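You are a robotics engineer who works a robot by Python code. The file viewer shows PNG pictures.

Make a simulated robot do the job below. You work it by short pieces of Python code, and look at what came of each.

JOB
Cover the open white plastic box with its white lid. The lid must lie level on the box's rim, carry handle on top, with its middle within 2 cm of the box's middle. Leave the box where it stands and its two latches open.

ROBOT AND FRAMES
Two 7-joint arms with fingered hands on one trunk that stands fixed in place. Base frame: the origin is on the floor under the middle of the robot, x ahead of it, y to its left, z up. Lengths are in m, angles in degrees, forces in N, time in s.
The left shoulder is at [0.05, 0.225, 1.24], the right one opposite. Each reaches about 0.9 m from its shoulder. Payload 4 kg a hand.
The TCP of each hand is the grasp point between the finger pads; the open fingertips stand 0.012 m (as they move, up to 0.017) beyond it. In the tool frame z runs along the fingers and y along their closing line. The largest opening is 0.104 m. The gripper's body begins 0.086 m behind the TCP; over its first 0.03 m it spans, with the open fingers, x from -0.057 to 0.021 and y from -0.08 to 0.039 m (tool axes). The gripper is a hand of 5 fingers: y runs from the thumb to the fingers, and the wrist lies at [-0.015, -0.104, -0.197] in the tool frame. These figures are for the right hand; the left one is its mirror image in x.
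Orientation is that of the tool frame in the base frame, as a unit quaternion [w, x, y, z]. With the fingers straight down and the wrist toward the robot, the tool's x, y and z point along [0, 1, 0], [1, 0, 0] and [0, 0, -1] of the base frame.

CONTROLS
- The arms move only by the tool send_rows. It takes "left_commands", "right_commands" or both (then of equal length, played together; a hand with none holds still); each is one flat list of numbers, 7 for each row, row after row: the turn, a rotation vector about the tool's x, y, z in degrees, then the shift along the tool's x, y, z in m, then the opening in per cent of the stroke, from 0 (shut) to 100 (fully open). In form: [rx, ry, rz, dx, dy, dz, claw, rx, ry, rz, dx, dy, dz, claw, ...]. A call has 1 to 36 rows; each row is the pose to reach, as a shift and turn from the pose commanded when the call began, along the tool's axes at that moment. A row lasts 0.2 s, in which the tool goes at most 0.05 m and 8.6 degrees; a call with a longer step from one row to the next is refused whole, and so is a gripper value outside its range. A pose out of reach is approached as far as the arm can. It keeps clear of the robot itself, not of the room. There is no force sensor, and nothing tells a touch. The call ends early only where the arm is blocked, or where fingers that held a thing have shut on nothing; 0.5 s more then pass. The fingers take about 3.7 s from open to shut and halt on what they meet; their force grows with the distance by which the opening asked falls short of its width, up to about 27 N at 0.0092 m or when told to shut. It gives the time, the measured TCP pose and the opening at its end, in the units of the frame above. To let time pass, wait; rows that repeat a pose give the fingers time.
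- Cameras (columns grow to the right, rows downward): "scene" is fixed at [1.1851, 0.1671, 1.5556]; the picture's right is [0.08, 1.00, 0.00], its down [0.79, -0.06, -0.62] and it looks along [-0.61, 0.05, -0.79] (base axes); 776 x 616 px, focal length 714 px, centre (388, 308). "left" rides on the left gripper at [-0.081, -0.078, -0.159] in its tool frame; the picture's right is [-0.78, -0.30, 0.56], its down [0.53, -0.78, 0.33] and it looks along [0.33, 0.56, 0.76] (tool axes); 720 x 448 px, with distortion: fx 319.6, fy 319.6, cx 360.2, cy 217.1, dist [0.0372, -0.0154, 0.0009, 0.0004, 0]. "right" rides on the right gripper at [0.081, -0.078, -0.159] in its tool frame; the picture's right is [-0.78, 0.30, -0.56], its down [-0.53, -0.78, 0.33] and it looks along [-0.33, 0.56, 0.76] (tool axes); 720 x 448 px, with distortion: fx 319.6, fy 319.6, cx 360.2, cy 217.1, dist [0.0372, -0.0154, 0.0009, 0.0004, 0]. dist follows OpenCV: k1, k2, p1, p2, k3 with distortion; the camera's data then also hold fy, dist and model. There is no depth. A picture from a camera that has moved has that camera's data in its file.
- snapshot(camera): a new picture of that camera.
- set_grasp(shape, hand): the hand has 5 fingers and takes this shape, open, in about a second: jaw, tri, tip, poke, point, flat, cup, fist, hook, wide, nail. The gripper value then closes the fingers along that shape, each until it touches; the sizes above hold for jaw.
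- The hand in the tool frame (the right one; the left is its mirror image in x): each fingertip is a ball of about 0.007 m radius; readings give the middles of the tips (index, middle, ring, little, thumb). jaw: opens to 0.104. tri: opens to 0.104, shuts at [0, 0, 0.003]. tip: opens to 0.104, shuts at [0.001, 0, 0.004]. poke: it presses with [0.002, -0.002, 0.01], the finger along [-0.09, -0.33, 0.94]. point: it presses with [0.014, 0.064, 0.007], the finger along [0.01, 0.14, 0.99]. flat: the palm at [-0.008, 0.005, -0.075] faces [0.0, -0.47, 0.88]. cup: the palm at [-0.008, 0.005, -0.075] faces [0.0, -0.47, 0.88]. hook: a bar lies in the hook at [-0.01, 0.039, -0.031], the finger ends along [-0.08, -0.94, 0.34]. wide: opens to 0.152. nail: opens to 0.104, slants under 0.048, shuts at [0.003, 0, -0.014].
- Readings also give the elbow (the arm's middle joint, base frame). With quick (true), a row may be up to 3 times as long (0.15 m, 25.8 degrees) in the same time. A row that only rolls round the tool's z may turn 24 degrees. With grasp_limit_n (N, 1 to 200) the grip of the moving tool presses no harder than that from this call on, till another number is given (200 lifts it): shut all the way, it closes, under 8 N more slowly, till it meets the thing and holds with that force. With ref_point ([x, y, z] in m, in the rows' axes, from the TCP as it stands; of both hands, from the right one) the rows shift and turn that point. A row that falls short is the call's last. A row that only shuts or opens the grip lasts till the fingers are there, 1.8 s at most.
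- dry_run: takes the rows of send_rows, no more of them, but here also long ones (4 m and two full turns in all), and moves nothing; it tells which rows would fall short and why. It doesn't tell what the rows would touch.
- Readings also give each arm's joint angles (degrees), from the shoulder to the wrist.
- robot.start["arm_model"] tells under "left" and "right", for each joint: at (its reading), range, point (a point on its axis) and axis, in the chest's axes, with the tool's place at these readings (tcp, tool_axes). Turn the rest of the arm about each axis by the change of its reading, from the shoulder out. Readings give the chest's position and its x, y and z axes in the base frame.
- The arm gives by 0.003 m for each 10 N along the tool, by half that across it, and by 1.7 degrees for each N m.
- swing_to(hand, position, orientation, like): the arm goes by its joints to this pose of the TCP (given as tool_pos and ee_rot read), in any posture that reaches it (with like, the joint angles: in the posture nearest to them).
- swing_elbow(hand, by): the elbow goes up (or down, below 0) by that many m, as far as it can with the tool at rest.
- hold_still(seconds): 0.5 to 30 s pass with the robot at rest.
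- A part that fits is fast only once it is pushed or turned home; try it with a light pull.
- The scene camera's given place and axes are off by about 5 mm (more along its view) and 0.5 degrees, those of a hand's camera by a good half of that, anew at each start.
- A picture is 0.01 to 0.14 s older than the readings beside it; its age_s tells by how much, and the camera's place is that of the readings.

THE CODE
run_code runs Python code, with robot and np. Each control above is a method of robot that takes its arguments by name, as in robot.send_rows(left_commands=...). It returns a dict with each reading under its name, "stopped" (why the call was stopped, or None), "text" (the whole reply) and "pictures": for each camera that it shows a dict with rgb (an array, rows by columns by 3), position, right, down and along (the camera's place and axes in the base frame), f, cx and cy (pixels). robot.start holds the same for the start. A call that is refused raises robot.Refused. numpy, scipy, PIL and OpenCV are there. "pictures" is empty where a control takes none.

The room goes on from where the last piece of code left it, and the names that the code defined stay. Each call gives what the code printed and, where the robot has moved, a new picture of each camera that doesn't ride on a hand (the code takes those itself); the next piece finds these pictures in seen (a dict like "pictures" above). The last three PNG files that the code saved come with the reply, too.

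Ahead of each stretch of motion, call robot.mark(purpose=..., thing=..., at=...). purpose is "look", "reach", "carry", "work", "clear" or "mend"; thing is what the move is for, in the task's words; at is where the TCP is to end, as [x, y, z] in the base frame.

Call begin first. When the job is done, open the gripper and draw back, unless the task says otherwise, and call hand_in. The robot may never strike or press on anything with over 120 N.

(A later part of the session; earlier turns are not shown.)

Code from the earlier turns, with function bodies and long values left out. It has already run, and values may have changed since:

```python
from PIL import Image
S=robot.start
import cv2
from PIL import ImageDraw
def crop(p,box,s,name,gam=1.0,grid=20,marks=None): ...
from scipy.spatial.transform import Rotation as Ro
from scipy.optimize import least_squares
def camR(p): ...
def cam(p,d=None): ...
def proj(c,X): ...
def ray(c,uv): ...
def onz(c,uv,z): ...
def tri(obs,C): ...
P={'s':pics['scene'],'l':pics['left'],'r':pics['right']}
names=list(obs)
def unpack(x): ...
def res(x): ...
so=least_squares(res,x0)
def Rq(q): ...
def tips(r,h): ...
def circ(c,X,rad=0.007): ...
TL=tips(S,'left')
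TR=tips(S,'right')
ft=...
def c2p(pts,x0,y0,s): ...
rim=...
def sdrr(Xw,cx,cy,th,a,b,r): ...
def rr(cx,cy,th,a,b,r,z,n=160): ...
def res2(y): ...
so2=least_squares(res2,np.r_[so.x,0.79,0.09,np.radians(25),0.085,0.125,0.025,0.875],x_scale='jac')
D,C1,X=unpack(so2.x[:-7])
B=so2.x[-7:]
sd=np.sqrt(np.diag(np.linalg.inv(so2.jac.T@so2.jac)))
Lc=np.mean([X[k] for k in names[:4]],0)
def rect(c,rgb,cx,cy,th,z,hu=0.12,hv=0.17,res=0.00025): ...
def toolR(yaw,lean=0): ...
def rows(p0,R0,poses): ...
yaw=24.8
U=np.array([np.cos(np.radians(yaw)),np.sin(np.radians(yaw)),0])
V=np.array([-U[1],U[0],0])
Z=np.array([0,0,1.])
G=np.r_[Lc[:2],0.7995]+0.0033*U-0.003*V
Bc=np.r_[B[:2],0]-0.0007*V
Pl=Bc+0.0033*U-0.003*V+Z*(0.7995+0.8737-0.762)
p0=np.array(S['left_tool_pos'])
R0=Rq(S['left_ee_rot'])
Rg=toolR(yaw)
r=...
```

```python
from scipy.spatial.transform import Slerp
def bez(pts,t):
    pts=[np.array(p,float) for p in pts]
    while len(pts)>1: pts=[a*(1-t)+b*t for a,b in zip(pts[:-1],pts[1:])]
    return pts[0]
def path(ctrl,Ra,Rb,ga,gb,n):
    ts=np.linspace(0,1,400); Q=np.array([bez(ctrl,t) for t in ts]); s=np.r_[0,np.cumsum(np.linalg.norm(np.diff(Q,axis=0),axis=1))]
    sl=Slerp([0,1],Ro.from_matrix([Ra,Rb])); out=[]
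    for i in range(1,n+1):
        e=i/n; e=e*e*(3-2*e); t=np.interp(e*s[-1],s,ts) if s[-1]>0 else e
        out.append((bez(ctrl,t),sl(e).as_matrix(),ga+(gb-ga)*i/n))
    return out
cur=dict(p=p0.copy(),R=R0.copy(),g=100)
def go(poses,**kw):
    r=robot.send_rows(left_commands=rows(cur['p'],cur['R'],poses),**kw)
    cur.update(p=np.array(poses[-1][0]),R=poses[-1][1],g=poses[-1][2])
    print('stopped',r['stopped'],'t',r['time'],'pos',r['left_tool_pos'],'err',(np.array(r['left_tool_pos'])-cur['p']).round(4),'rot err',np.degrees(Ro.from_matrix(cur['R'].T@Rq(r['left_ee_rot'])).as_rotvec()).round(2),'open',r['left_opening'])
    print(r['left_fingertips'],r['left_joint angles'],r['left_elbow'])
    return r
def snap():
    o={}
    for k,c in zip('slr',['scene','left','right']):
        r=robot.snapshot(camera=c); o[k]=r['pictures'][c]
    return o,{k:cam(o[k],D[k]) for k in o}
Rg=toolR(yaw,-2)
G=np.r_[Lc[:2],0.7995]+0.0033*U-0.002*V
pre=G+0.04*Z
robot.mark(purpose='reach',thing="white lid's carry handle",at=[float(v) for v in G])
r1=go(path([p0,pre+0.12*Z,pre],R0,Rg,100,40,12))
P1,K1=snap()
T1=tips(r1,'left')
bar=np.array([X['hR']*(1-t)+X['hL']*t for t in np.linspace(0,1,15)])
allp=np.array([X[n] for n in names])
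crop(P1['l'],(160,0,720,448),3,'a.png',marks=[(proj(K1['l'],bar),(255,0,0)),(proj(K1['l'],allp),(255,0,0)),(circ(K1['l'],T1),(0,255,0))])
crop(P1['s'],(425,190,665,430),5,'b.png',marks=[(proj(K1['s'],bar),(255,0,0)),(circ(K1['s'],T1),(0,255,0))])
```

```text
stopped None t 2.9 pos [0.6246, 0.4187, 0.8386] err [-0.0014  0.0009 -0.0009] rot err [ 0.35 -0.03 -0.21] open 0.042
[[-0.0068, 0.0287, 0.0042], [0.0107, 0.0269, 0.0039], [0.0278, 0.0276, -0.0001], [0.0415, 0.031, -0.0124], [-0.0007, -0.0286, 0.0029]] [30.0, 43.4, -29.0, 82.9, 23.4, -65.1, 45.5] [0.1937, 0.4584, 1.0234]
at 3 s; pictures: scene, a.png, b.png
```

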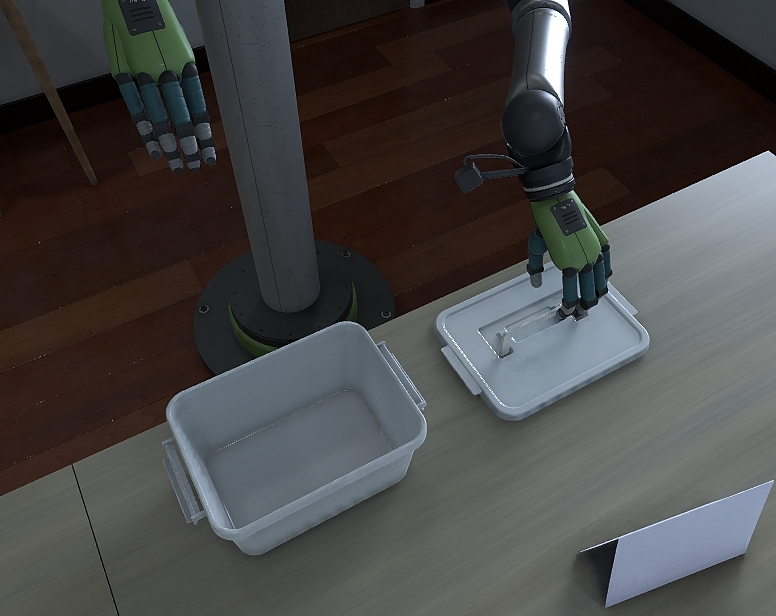

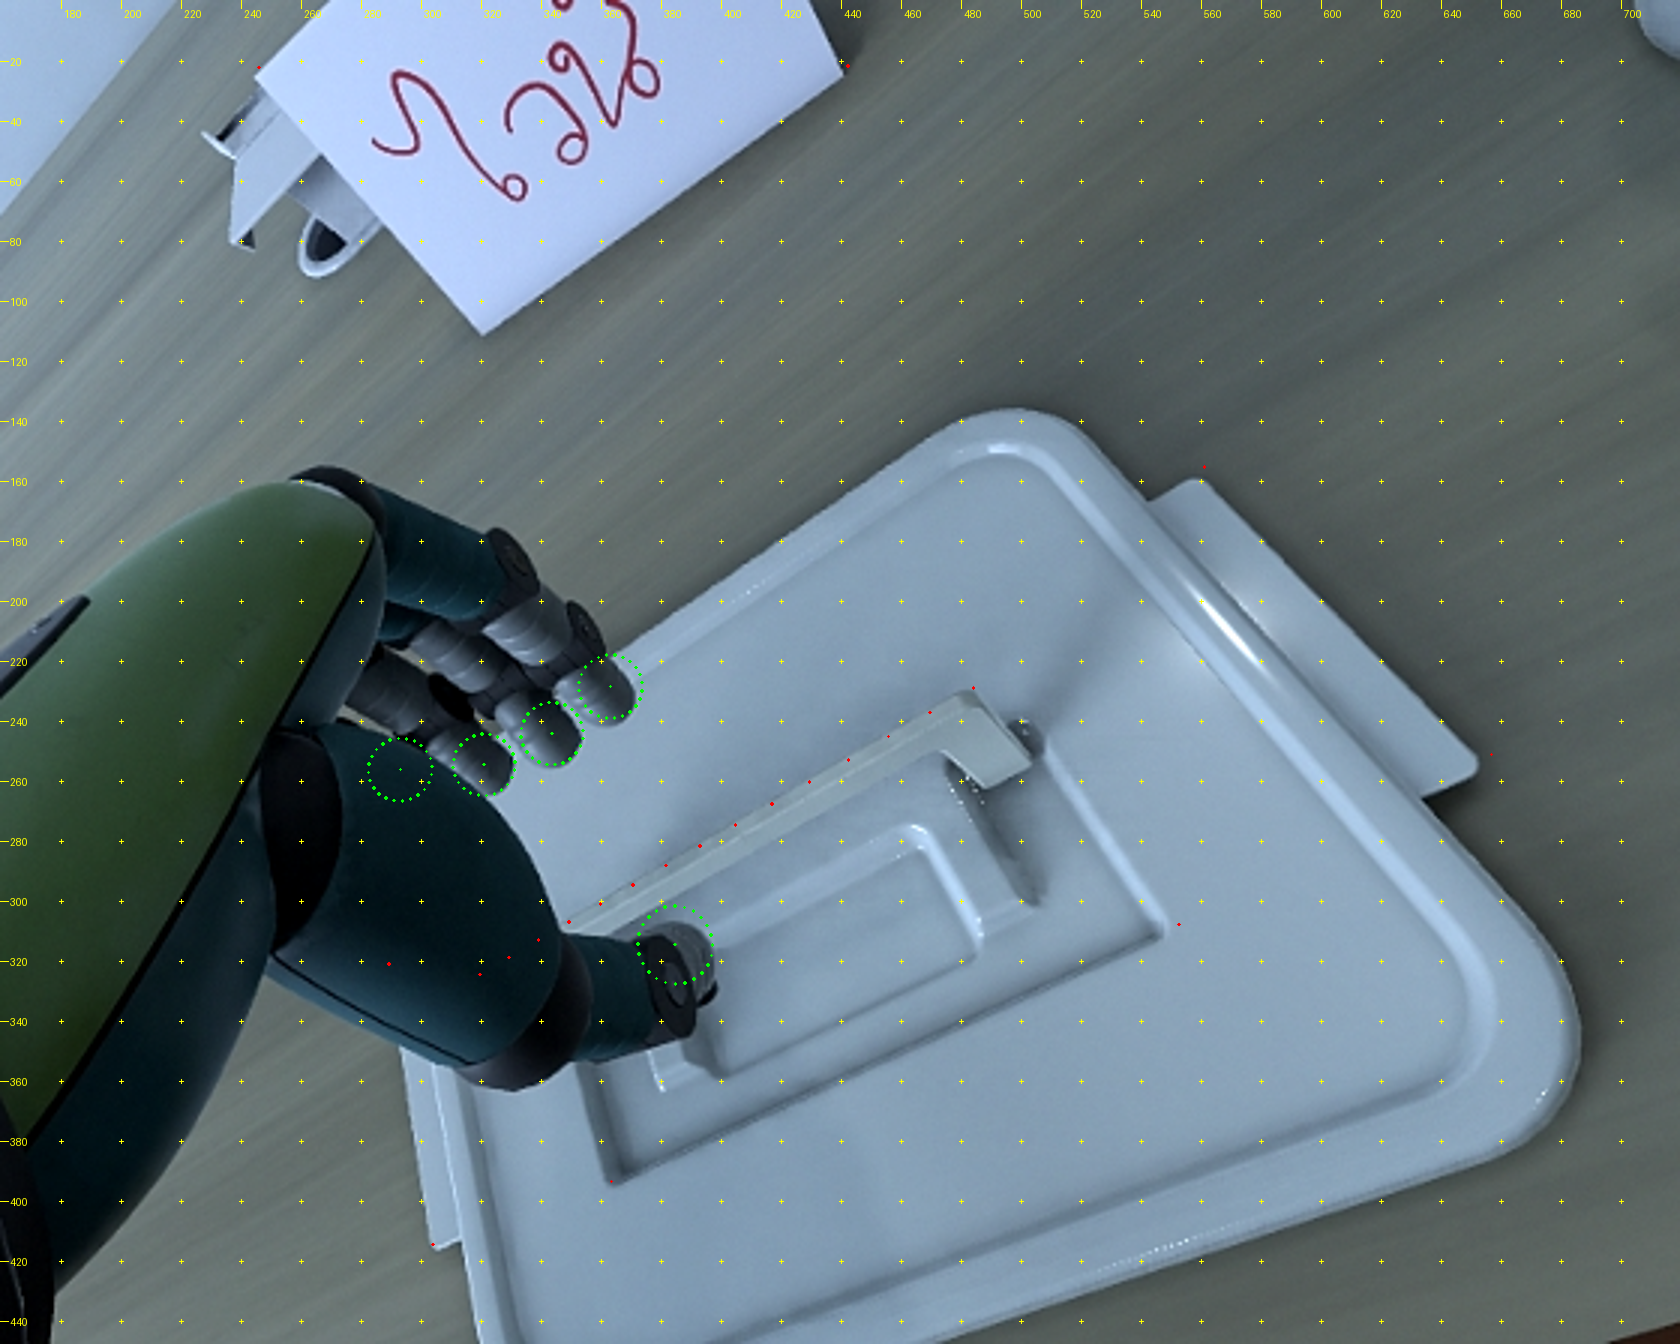

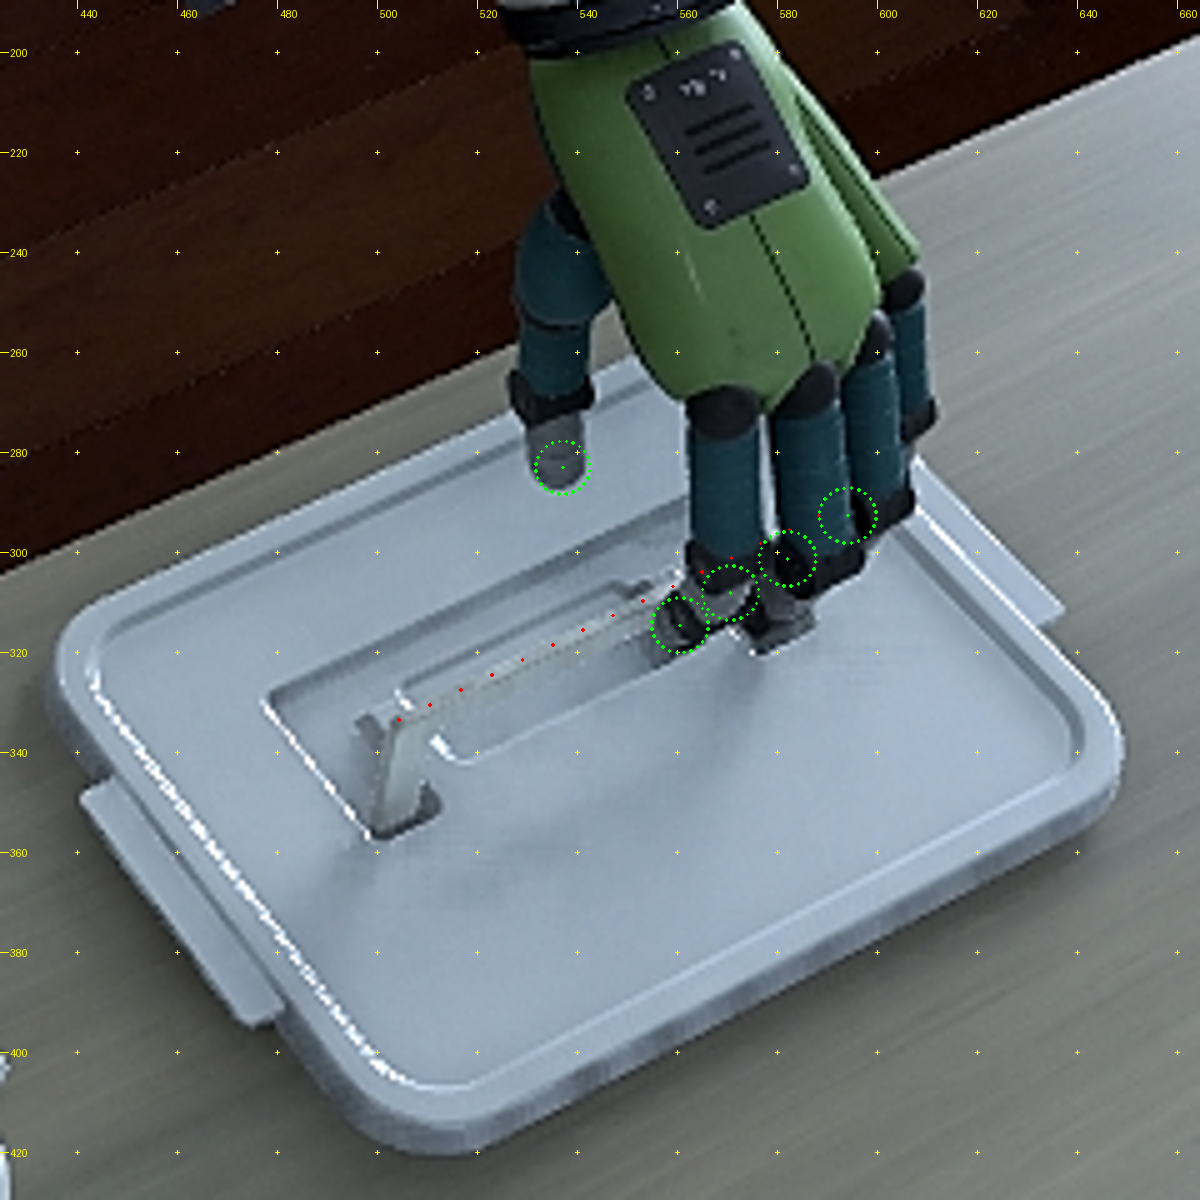

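```python
o1=dict(tabRf=(558.8,158.8),tabRn=(653.2,255.5),tabLn=(303.8,416.2),hR=(482.2,229.5),recR=(548.8,311.8),recL=(362.8,395.2),cardB=(440.5,24.2),cardL=(244.5,24.8))
sn=np.r_[[.0005]*3,[np.radians(.12)]*3]
def res3(y):
    r=list(res2(y[:-6]))+list(y[-6:]); D_,Cc,X_=unpack(y[:-13]); c=cam(P1['l'],D_['l']+y[-6:]*sn)
    for n,uv in o1.items(): r+=list((proj(c,X_[n])[0]-uv)/1.0)
    for T,uv in [(T1[0],(361.5,230.5)),(T1[1],(343.5,245)),(T1[2],(321,254.5)),(T1[4],(385,318))]: r+=list((proj(c,T)[0]-uv)/2)
    r+=list((proj(Cc['s'],T1[4])[0]-(536,282))/1.0)
    return np.array(r)
so3=least_squares(res3,np.r_[so2.x,np.zeros(6)],x_scale='jac')
D,C1,X=unpack(so3.x[:-13]); B=so3.x[-13:-6]
print(so3.cost,so3.x[:18].round(2),so3.x[-6:].round(2)); print('box',B.round(4),np.degrees(B[2]))
c1=cam(P1['l'],D['l']+so3.x[-6:]*sn)
for n in names: print(n,X[n].round(4),(proj(c1,X[n])[0]-o1[n]).round(1) if n in o1 else '')
Lc=np.mean([X[k] for k in names[:4]],0); print(Lc)
d=X['tabLn']+X['tabLf']-X['tabRn']-X['tabRf']; print(np.degrees(np.arctan2(d[1],d[0]))-90)
def barpts(Lc,u0=0.001,u1=0.0055,z0=0.0327,z1=0.042):
    return [Lc+u*U+z*Z+v*V for u,z in[(u0,z0),(u0,z1),(u1,z1)] for v in np.linspace(-.069,.069,12)]
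crop(P1['l'],(330,200,530,340),7,'a.png',marks=[(proj(c1,np.array(barpts(Lc))),(255,0,0))])
```

```text
35.418479486441385 [-0.3   0.1  -0.63 -0.11 -0.2   0.75  0.44  0.11 -0.7  -1.53 -0.25  1.35
  2.18 -0.62  0.79 -0.08 -0.58 -0.32] [ 0.38 -0.9   0.04  0.92  0.67 -0.13]
box [0.7937 0.0932 0.4392 0.0894 0.1209 0.0273 0.8726] 25.163282855515988
tabRn [0.6425 0.2771 0.7593] [ 0.1 -0.7]
tabRf [0.7167 0.3117 0.7594] [-0.  -0.3]
tabLn [0.5258 0.5275 0.7591] [-0.2 -0.3]
tabLf [0.6008 0.5622 0.7591] 
hR [0.6541 0.3571 0.8022] [-0.2  1.4]
hL [0.595  0.4837 0.8018] 
recR [0.6119 0.3318 0.7587] [ 0.8 -1. ]
recL [0.5483 0.4684 0.7586] [-0.2 -0.1]
latn [0.6936 0.1967 0.8591] 
latf [0.7809 0.2369 0.8591] 
cardR [0.9565 0.4053 0.8737] 
cardL [0.9106 0.5792 0.8738] [ 0.5 -0.1]
cardB [0.9262 0.3978 0.749 ] [ 0.4 -0. ]
[0.62143557 0.41959891 0.75921202]
24.914481593815452
at 3 s; pictures: a.png
```

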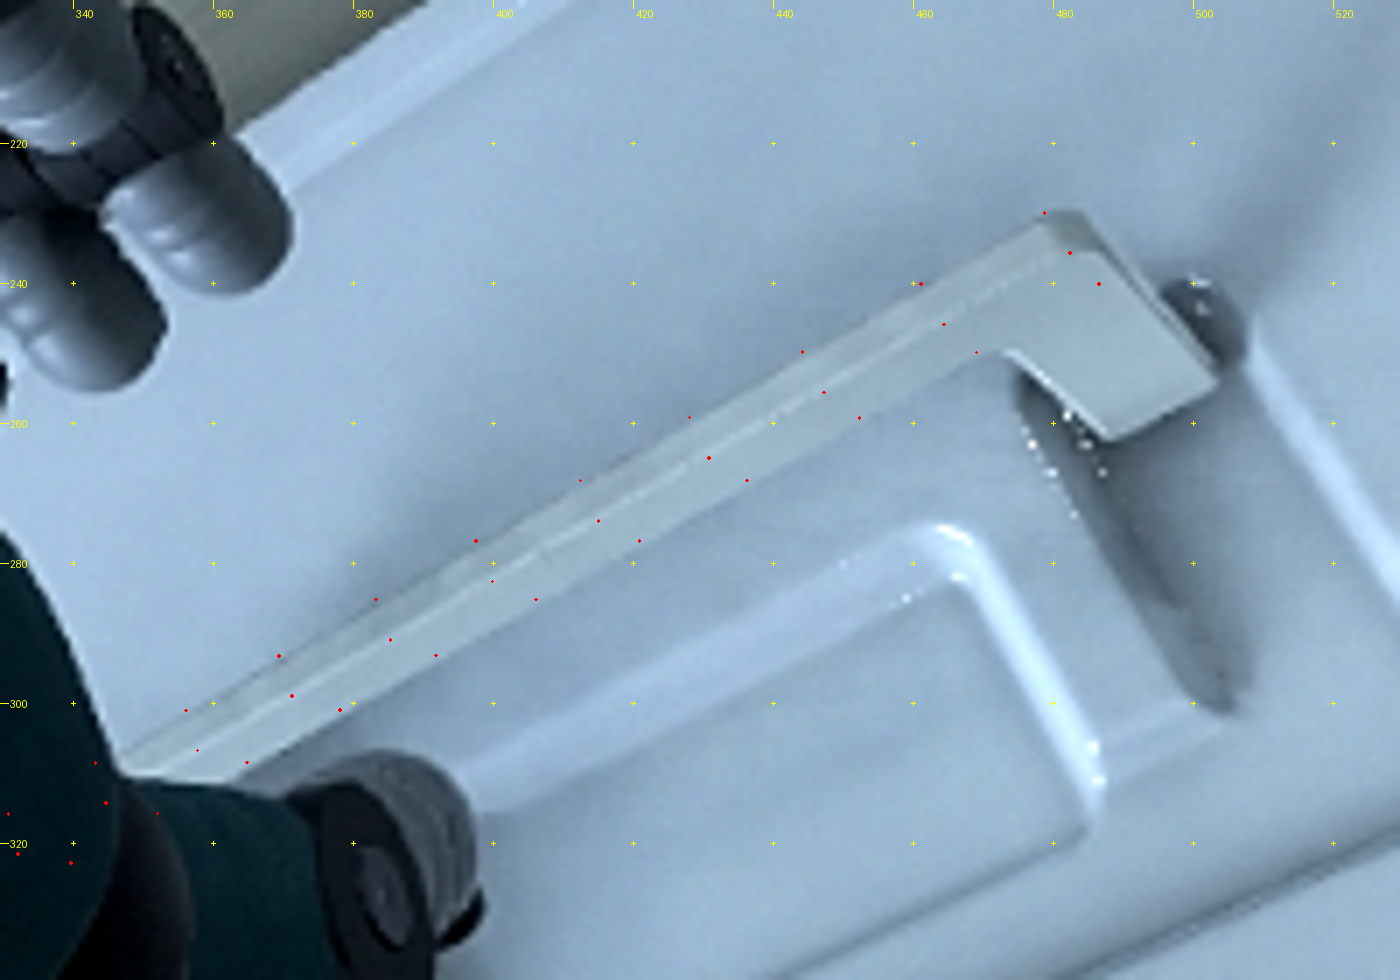

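```python
G=np.array([0.6260,0.4186,0.7993])
robot.mark(purpose='reach',thing="white lid's carry handle",at=[float(v) for v in G])
ps=path([cur['p'],G],Rg,Rg,40,22,5)+[(G,Rg,0),(G,Rg,0)]
r2=go(ps,grasp_limit_n=22)
P2,K2=snap()
T2=tips(r2,'left')
allp=np.array([X[n] for n in names])
crop(P2['l'],(160,0,720,448),3,'a.png',marks=[(proj(K2['l'],np.array(barpts(Lc))),(255,0,0)),(proj(K2['l'],allp),(255,0,0)),(circ(K2['l'],T2),(0,255,0))])
crop(P2['s'],(425,220,665,430),5,'b.png',marks=[(proj(K2['s'],allp),(255,0,0)),(circ(K2['s'],T2),(0,255,0))])
crop(P2['r'],(0,0,200,165),5,'c.png',marks=[(proj(K2['r'],allp),(255,0,0))])
```

```text
stopped None t 6.2 pos [0.6247, 0.4186, 0.8001] err [-0.0013  0.      0.0008] rot err [ 0.35 -0.03 -0.21] open 0.0001
[[-0.0057, 0.0074, 0.0053], [0.0097, 0.0061, 0.005], [0.0271, 0.0052, -0.0009], [0.0412, 0.003, -0.0126], [-0.0016, -0.0065, 0.0028]] [29.1, 41.6, -31.0, 78.0, 21.5, -59.7, 46.5] [0.1946, 0.4532, 1.0144]
at 6 s; pictures: scene, a.png, b.png, c.png
```

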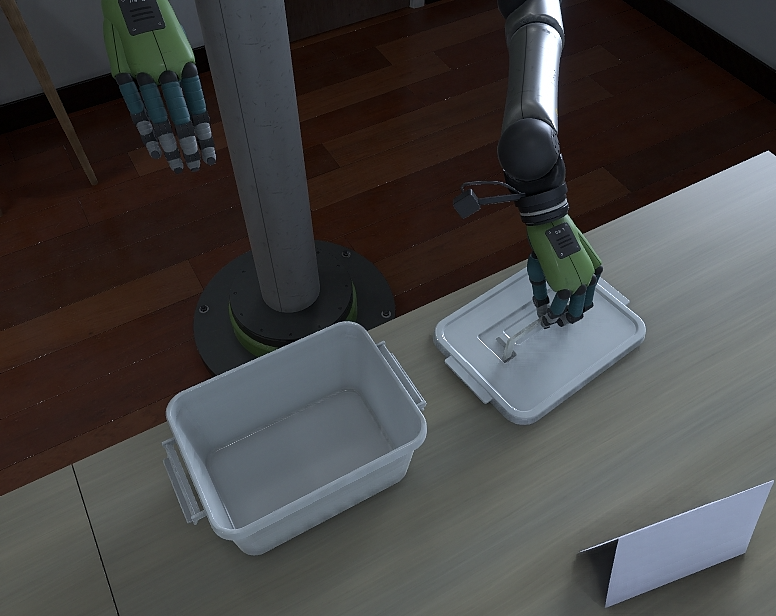

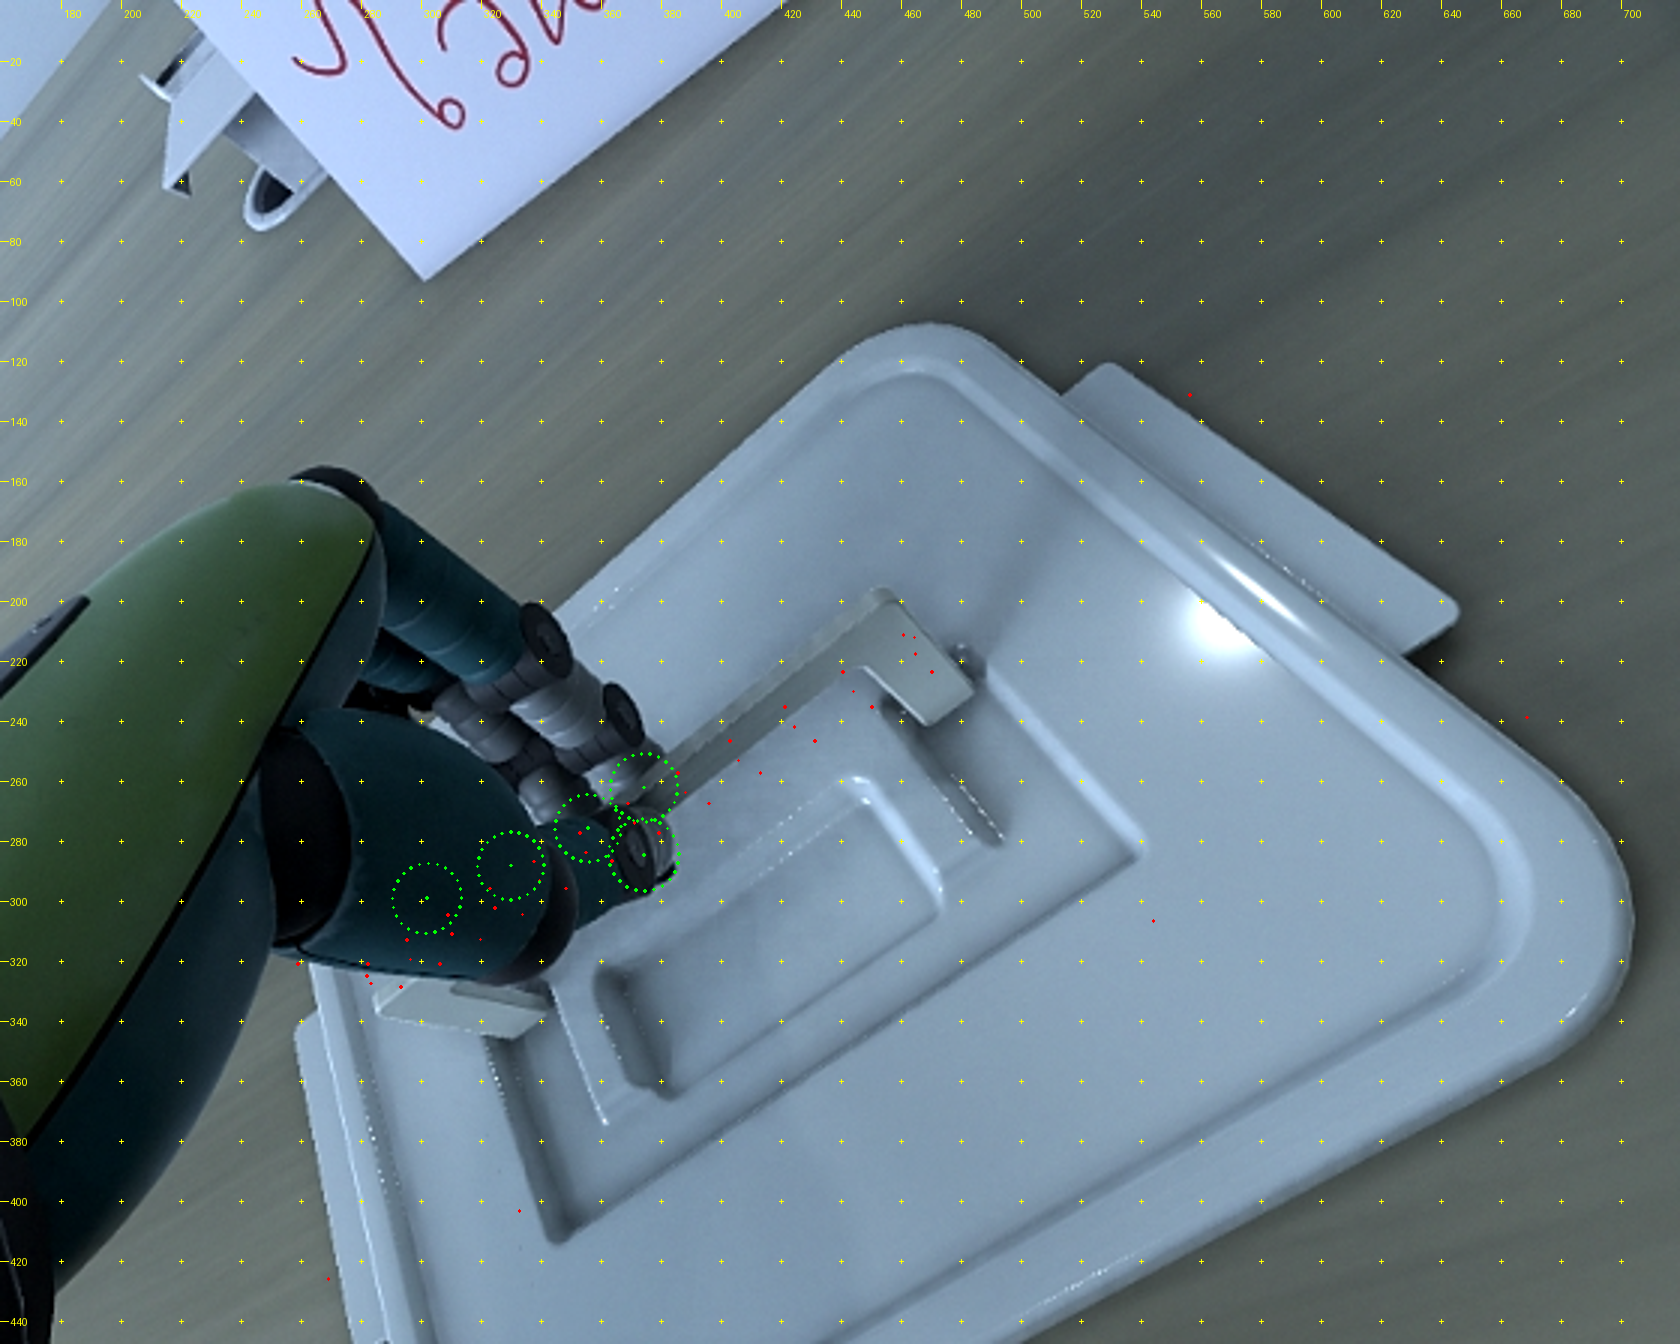

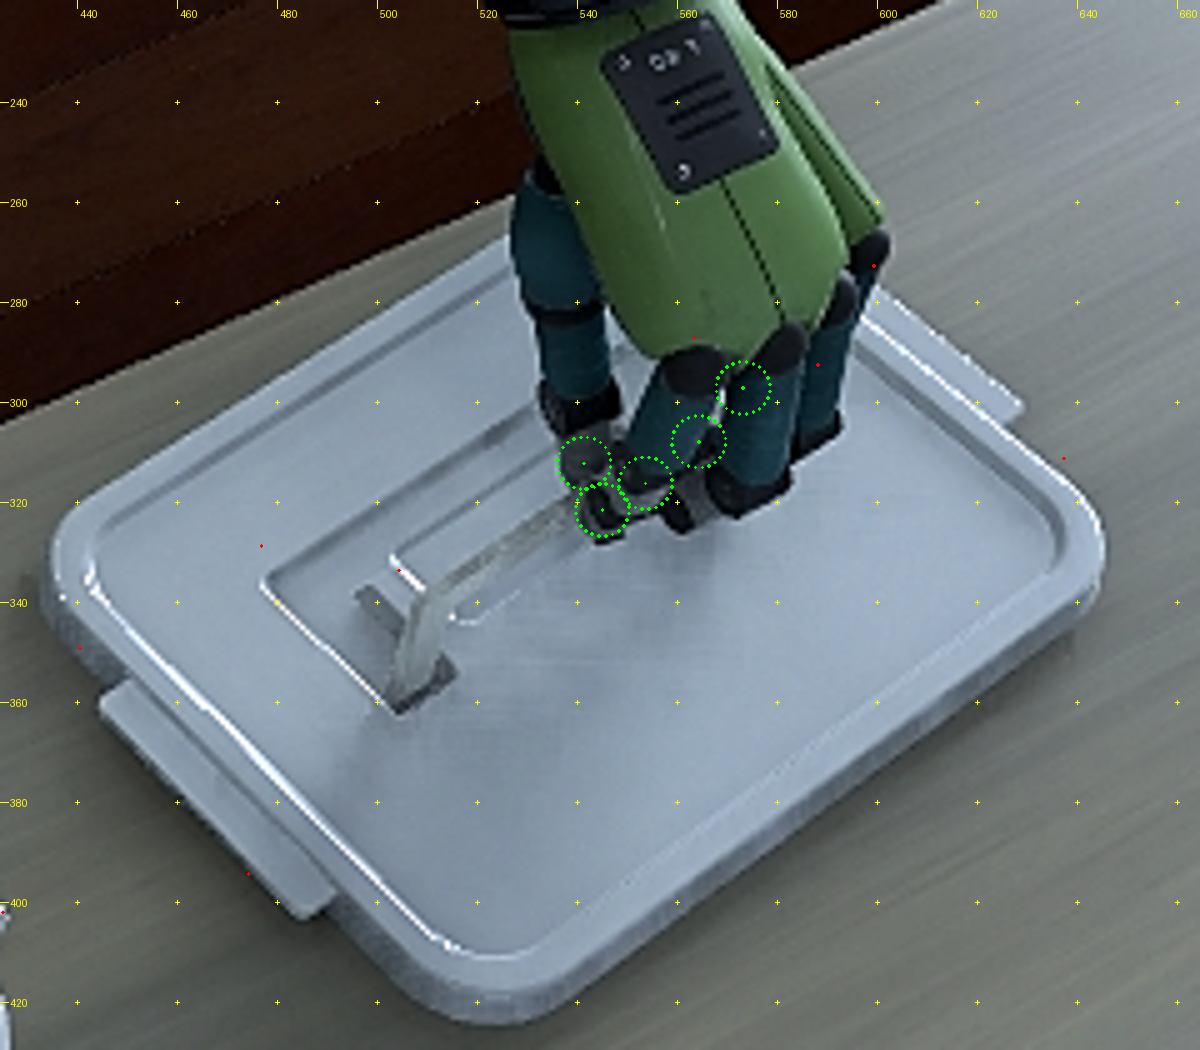

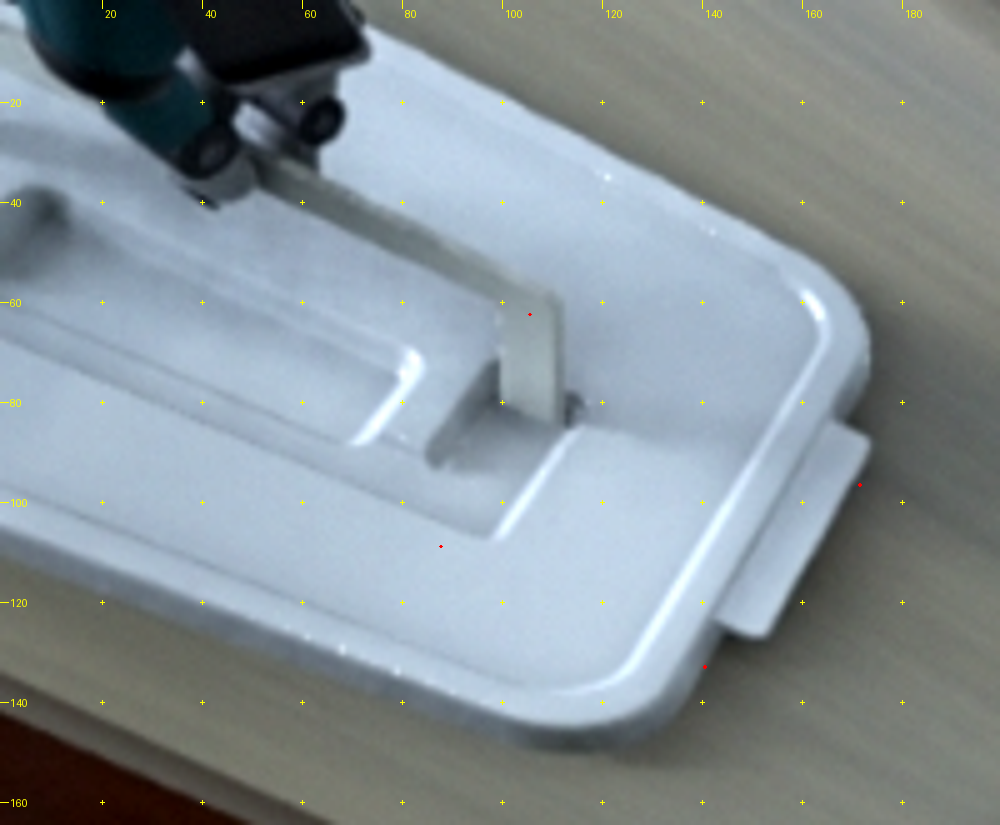

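```python
th0=np.radians(24.914); RL0=Ro.from_rotvec([0,0,th0]).as_matrix()
M={n:RL0.T@(X[n]-Lc) for n in names[:8]}
print({n:v.round(4) for n,v in M.items()})
def fitlid(K,ob,x0):
    def f(x):
        R=Ro.from_euler('ZYX',x[3:],degrees=True).as_matrix()
        return np.concatenate([(proj(K[c],x[:3]+R@M[n])[0]-uv)/(1.5 if c=='l' else 0.7) for c in ob for n,uv in ob[c].items()])
    s=least_squares(f,x0,x_scale=[.001]*3+[.3]*3,loss='soft_l1'); return s.x,np.abs(s.fun).max()
def cv(d,x0,y0,s): return {n:c2p(v,x0,y0,s) for n,v in d.items()}
ob2={'l':cv(dict(tabRf=(1110,361),tabRn=(1464,612),hR=(882,590),hL=(374,1008),recR=(1146,856),recL=(555,1247),tabLf=(292,1030)),160,0,3),
's':cv(dict(tabRn=(98,705),tabRf=(303,920),tabLf=(1024,406),recR=(260,582),hR=(426,594)),425,220,5),
'r':cv(dict(tabRn=(763,639),tabRf=(871,440),recR=(494,541),hR=(553,293)),0,0,5)}
for cs in ['l','sr','lsr']:
    x,e=fitlid(K2,{c:ob2[c] for c in cs},np.r_[Lc,30,0,0]); print(cs,x.round(4),e)
R=Ro.from_euler('ZYX',x[3:],degrees=True).as_matrix()
print('tips in lid frame',((T2-x[:3])@R).round(4))
x2=x
crop(P2['l'],(310,210,430,320),9,'a.png',grid=0)
crop(P2['r'],(10,0,90,60),12,'b.png',grid=0)
```

```text
{'tabRn': array([-0.041 , -0.1381,  0.    ]), 'tabRf': array([ 0.041 , -0.138 ,  0.0002]), 'tabLn': array([-0.0413,  0.1381, -0.0002]), 'tabLf': array([ 4.13e-02,  1.38e-01, -1.00e-04]), 'hR': array([ 0.0033, -0.0704,  0.0429]), 'hL': array([0.003 , 0.0693, 0.0426]), 'recR': array([-0.0457, -0.0756, -0.0005]), 'recL': array([-0.0457,  0.075 , -0.0006])}
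l [ 6.21900e-01  4.19400e-01  7.59800e-01  3.23857e+01  7.36500e-01
 -5.00000e-04] 1.4897711884724458
sr [ 0.6211  0.418   0.7589 32.7743  0.4928  0.0692] 2.293101194562155
lsr [ 0.6218  0.4187  0.7596 32.5512  0.4788  0.315 ] 1.703134484367033
tips in lid frame [[ 0.0088 -0.0081  0.0356]
 [ 0.0095  0.0073  0.0358]
 [ 0.0107  0.0247  0.0415]
 [ 0.0099  0.0391  0.0531]
 [-0.0045 -0.0022  0.0375]]
at 6 s; pictures: a.png, b.png
```

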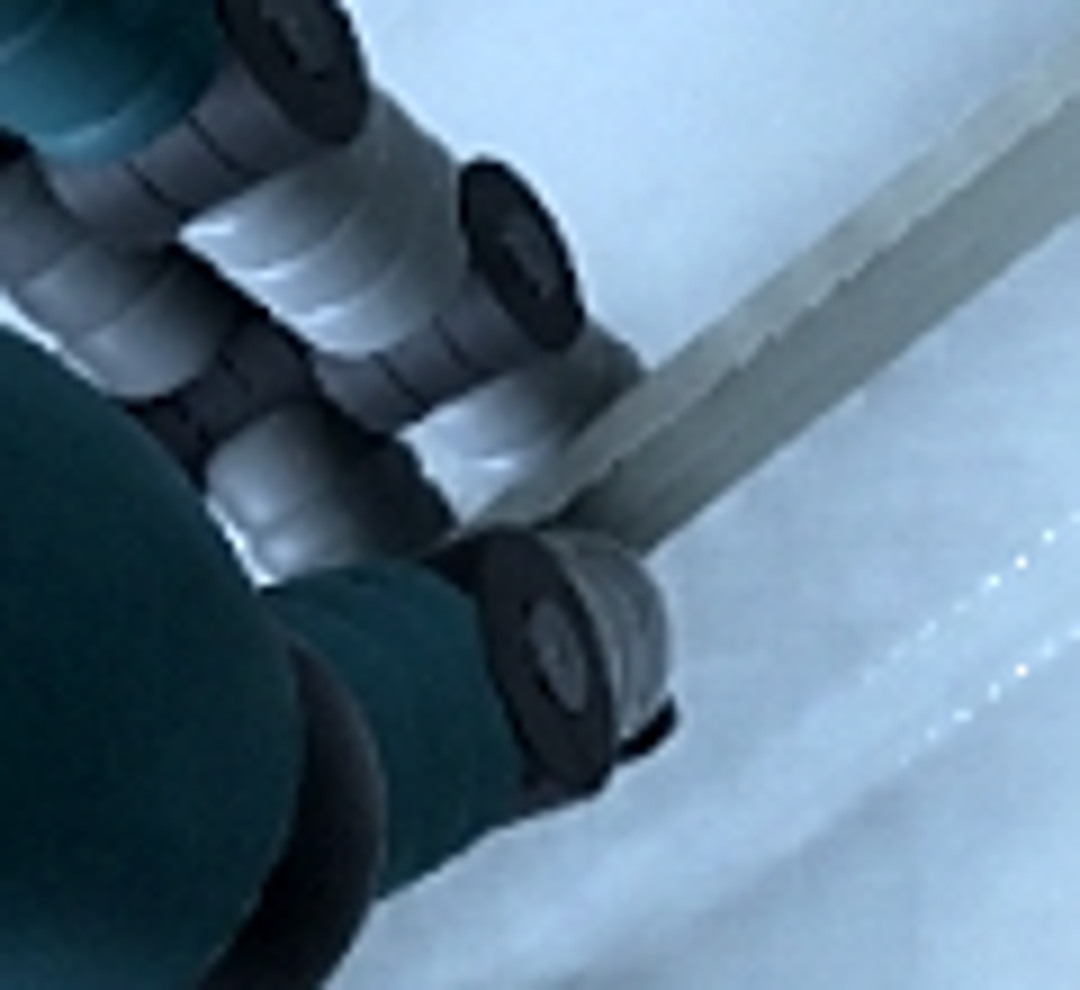

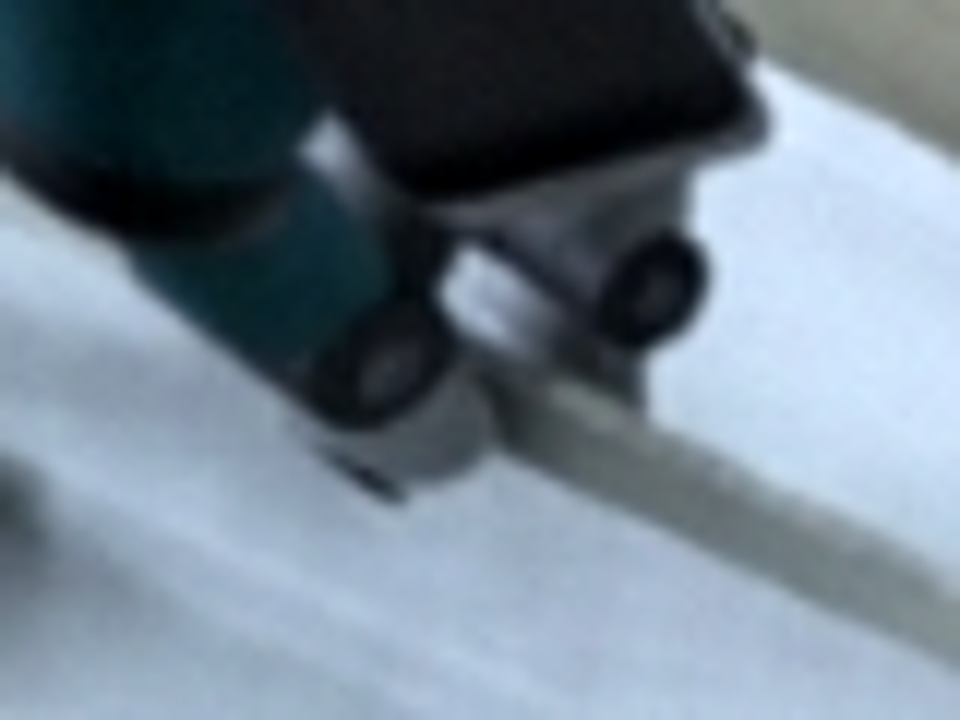

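```python
Rc=toolR(yaw-7.4,-2)
robot.mark(purpose='carry',thing='white lid',at=[0.797,0.094,0.913])
r3=go(path([G,G+0.045*Z],Rg,toolR(yaw-2.5,-2),0,0,5))
P3,K3=snap()
def lid_pred(x,ra,rb):
    Ra,Rb=Rq(ra['left_ee_rot']),Rq(rb['left_ee_rot']); R=Ro.from_euler('ZYX',x[3:],degrees=True).as_matrix()
    return np.r_[np.array(rb['left_tool_pos'])+Rb@Ra.T@(x[:3]-ra['left_tool_pos']),Ro.from_matrix(Rb@Ra.T@R).as_euler('ZYX',degrees=True)]
def lidpts(x): return x[:3]+np.array(list(M.values()))@Ro.from_euler('ZYX',x[3:],degrees=True).as_matrix().T
x3p=lid_pred(x2,r2,r3); print(x3p)
crop(P3['l'],(160,0,720,448),3,'a.png',marks=[(proj(K3['l'],lidpts(x3p)),(255,0,0))])
crop(P3['s'],(425,200,675,420),5,'b.png',marks=[(proj(K3['s'],lidpts(x3p)),(255,0,0))])
crop(P3['r'],(0,0,200,165),5,'c.png',marks=[(proj(K3['r'],lidpts(x3p)),(255,0,0))])
```

```text
stopped None t 7.9 pos [0.626, 0.4193, 0.8448] err [0.     0.0007 0.0005] rot err [ 0.12 -0.12  0.03] open 0.0001
[[-0.0069, 0.0064, 0.0049], [0.0102, 0.0065, 0.0042], [0.0265, 0.0058, -0.0003], [0.0412, 0.003, -0.0126], [-0.0013, -0.0069, 0.003]] [30.6, 44.6, -29.7, 83.0, 25.9, -63.7, 42.9] [0.1939, 0.4636, 1.0262]
[ 0.62329048  0.4195847   0.8042516  29.8144804   0.26899073  0.19945171]
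at 8 s; pictures: scene, a.png, b.png, c.png
```

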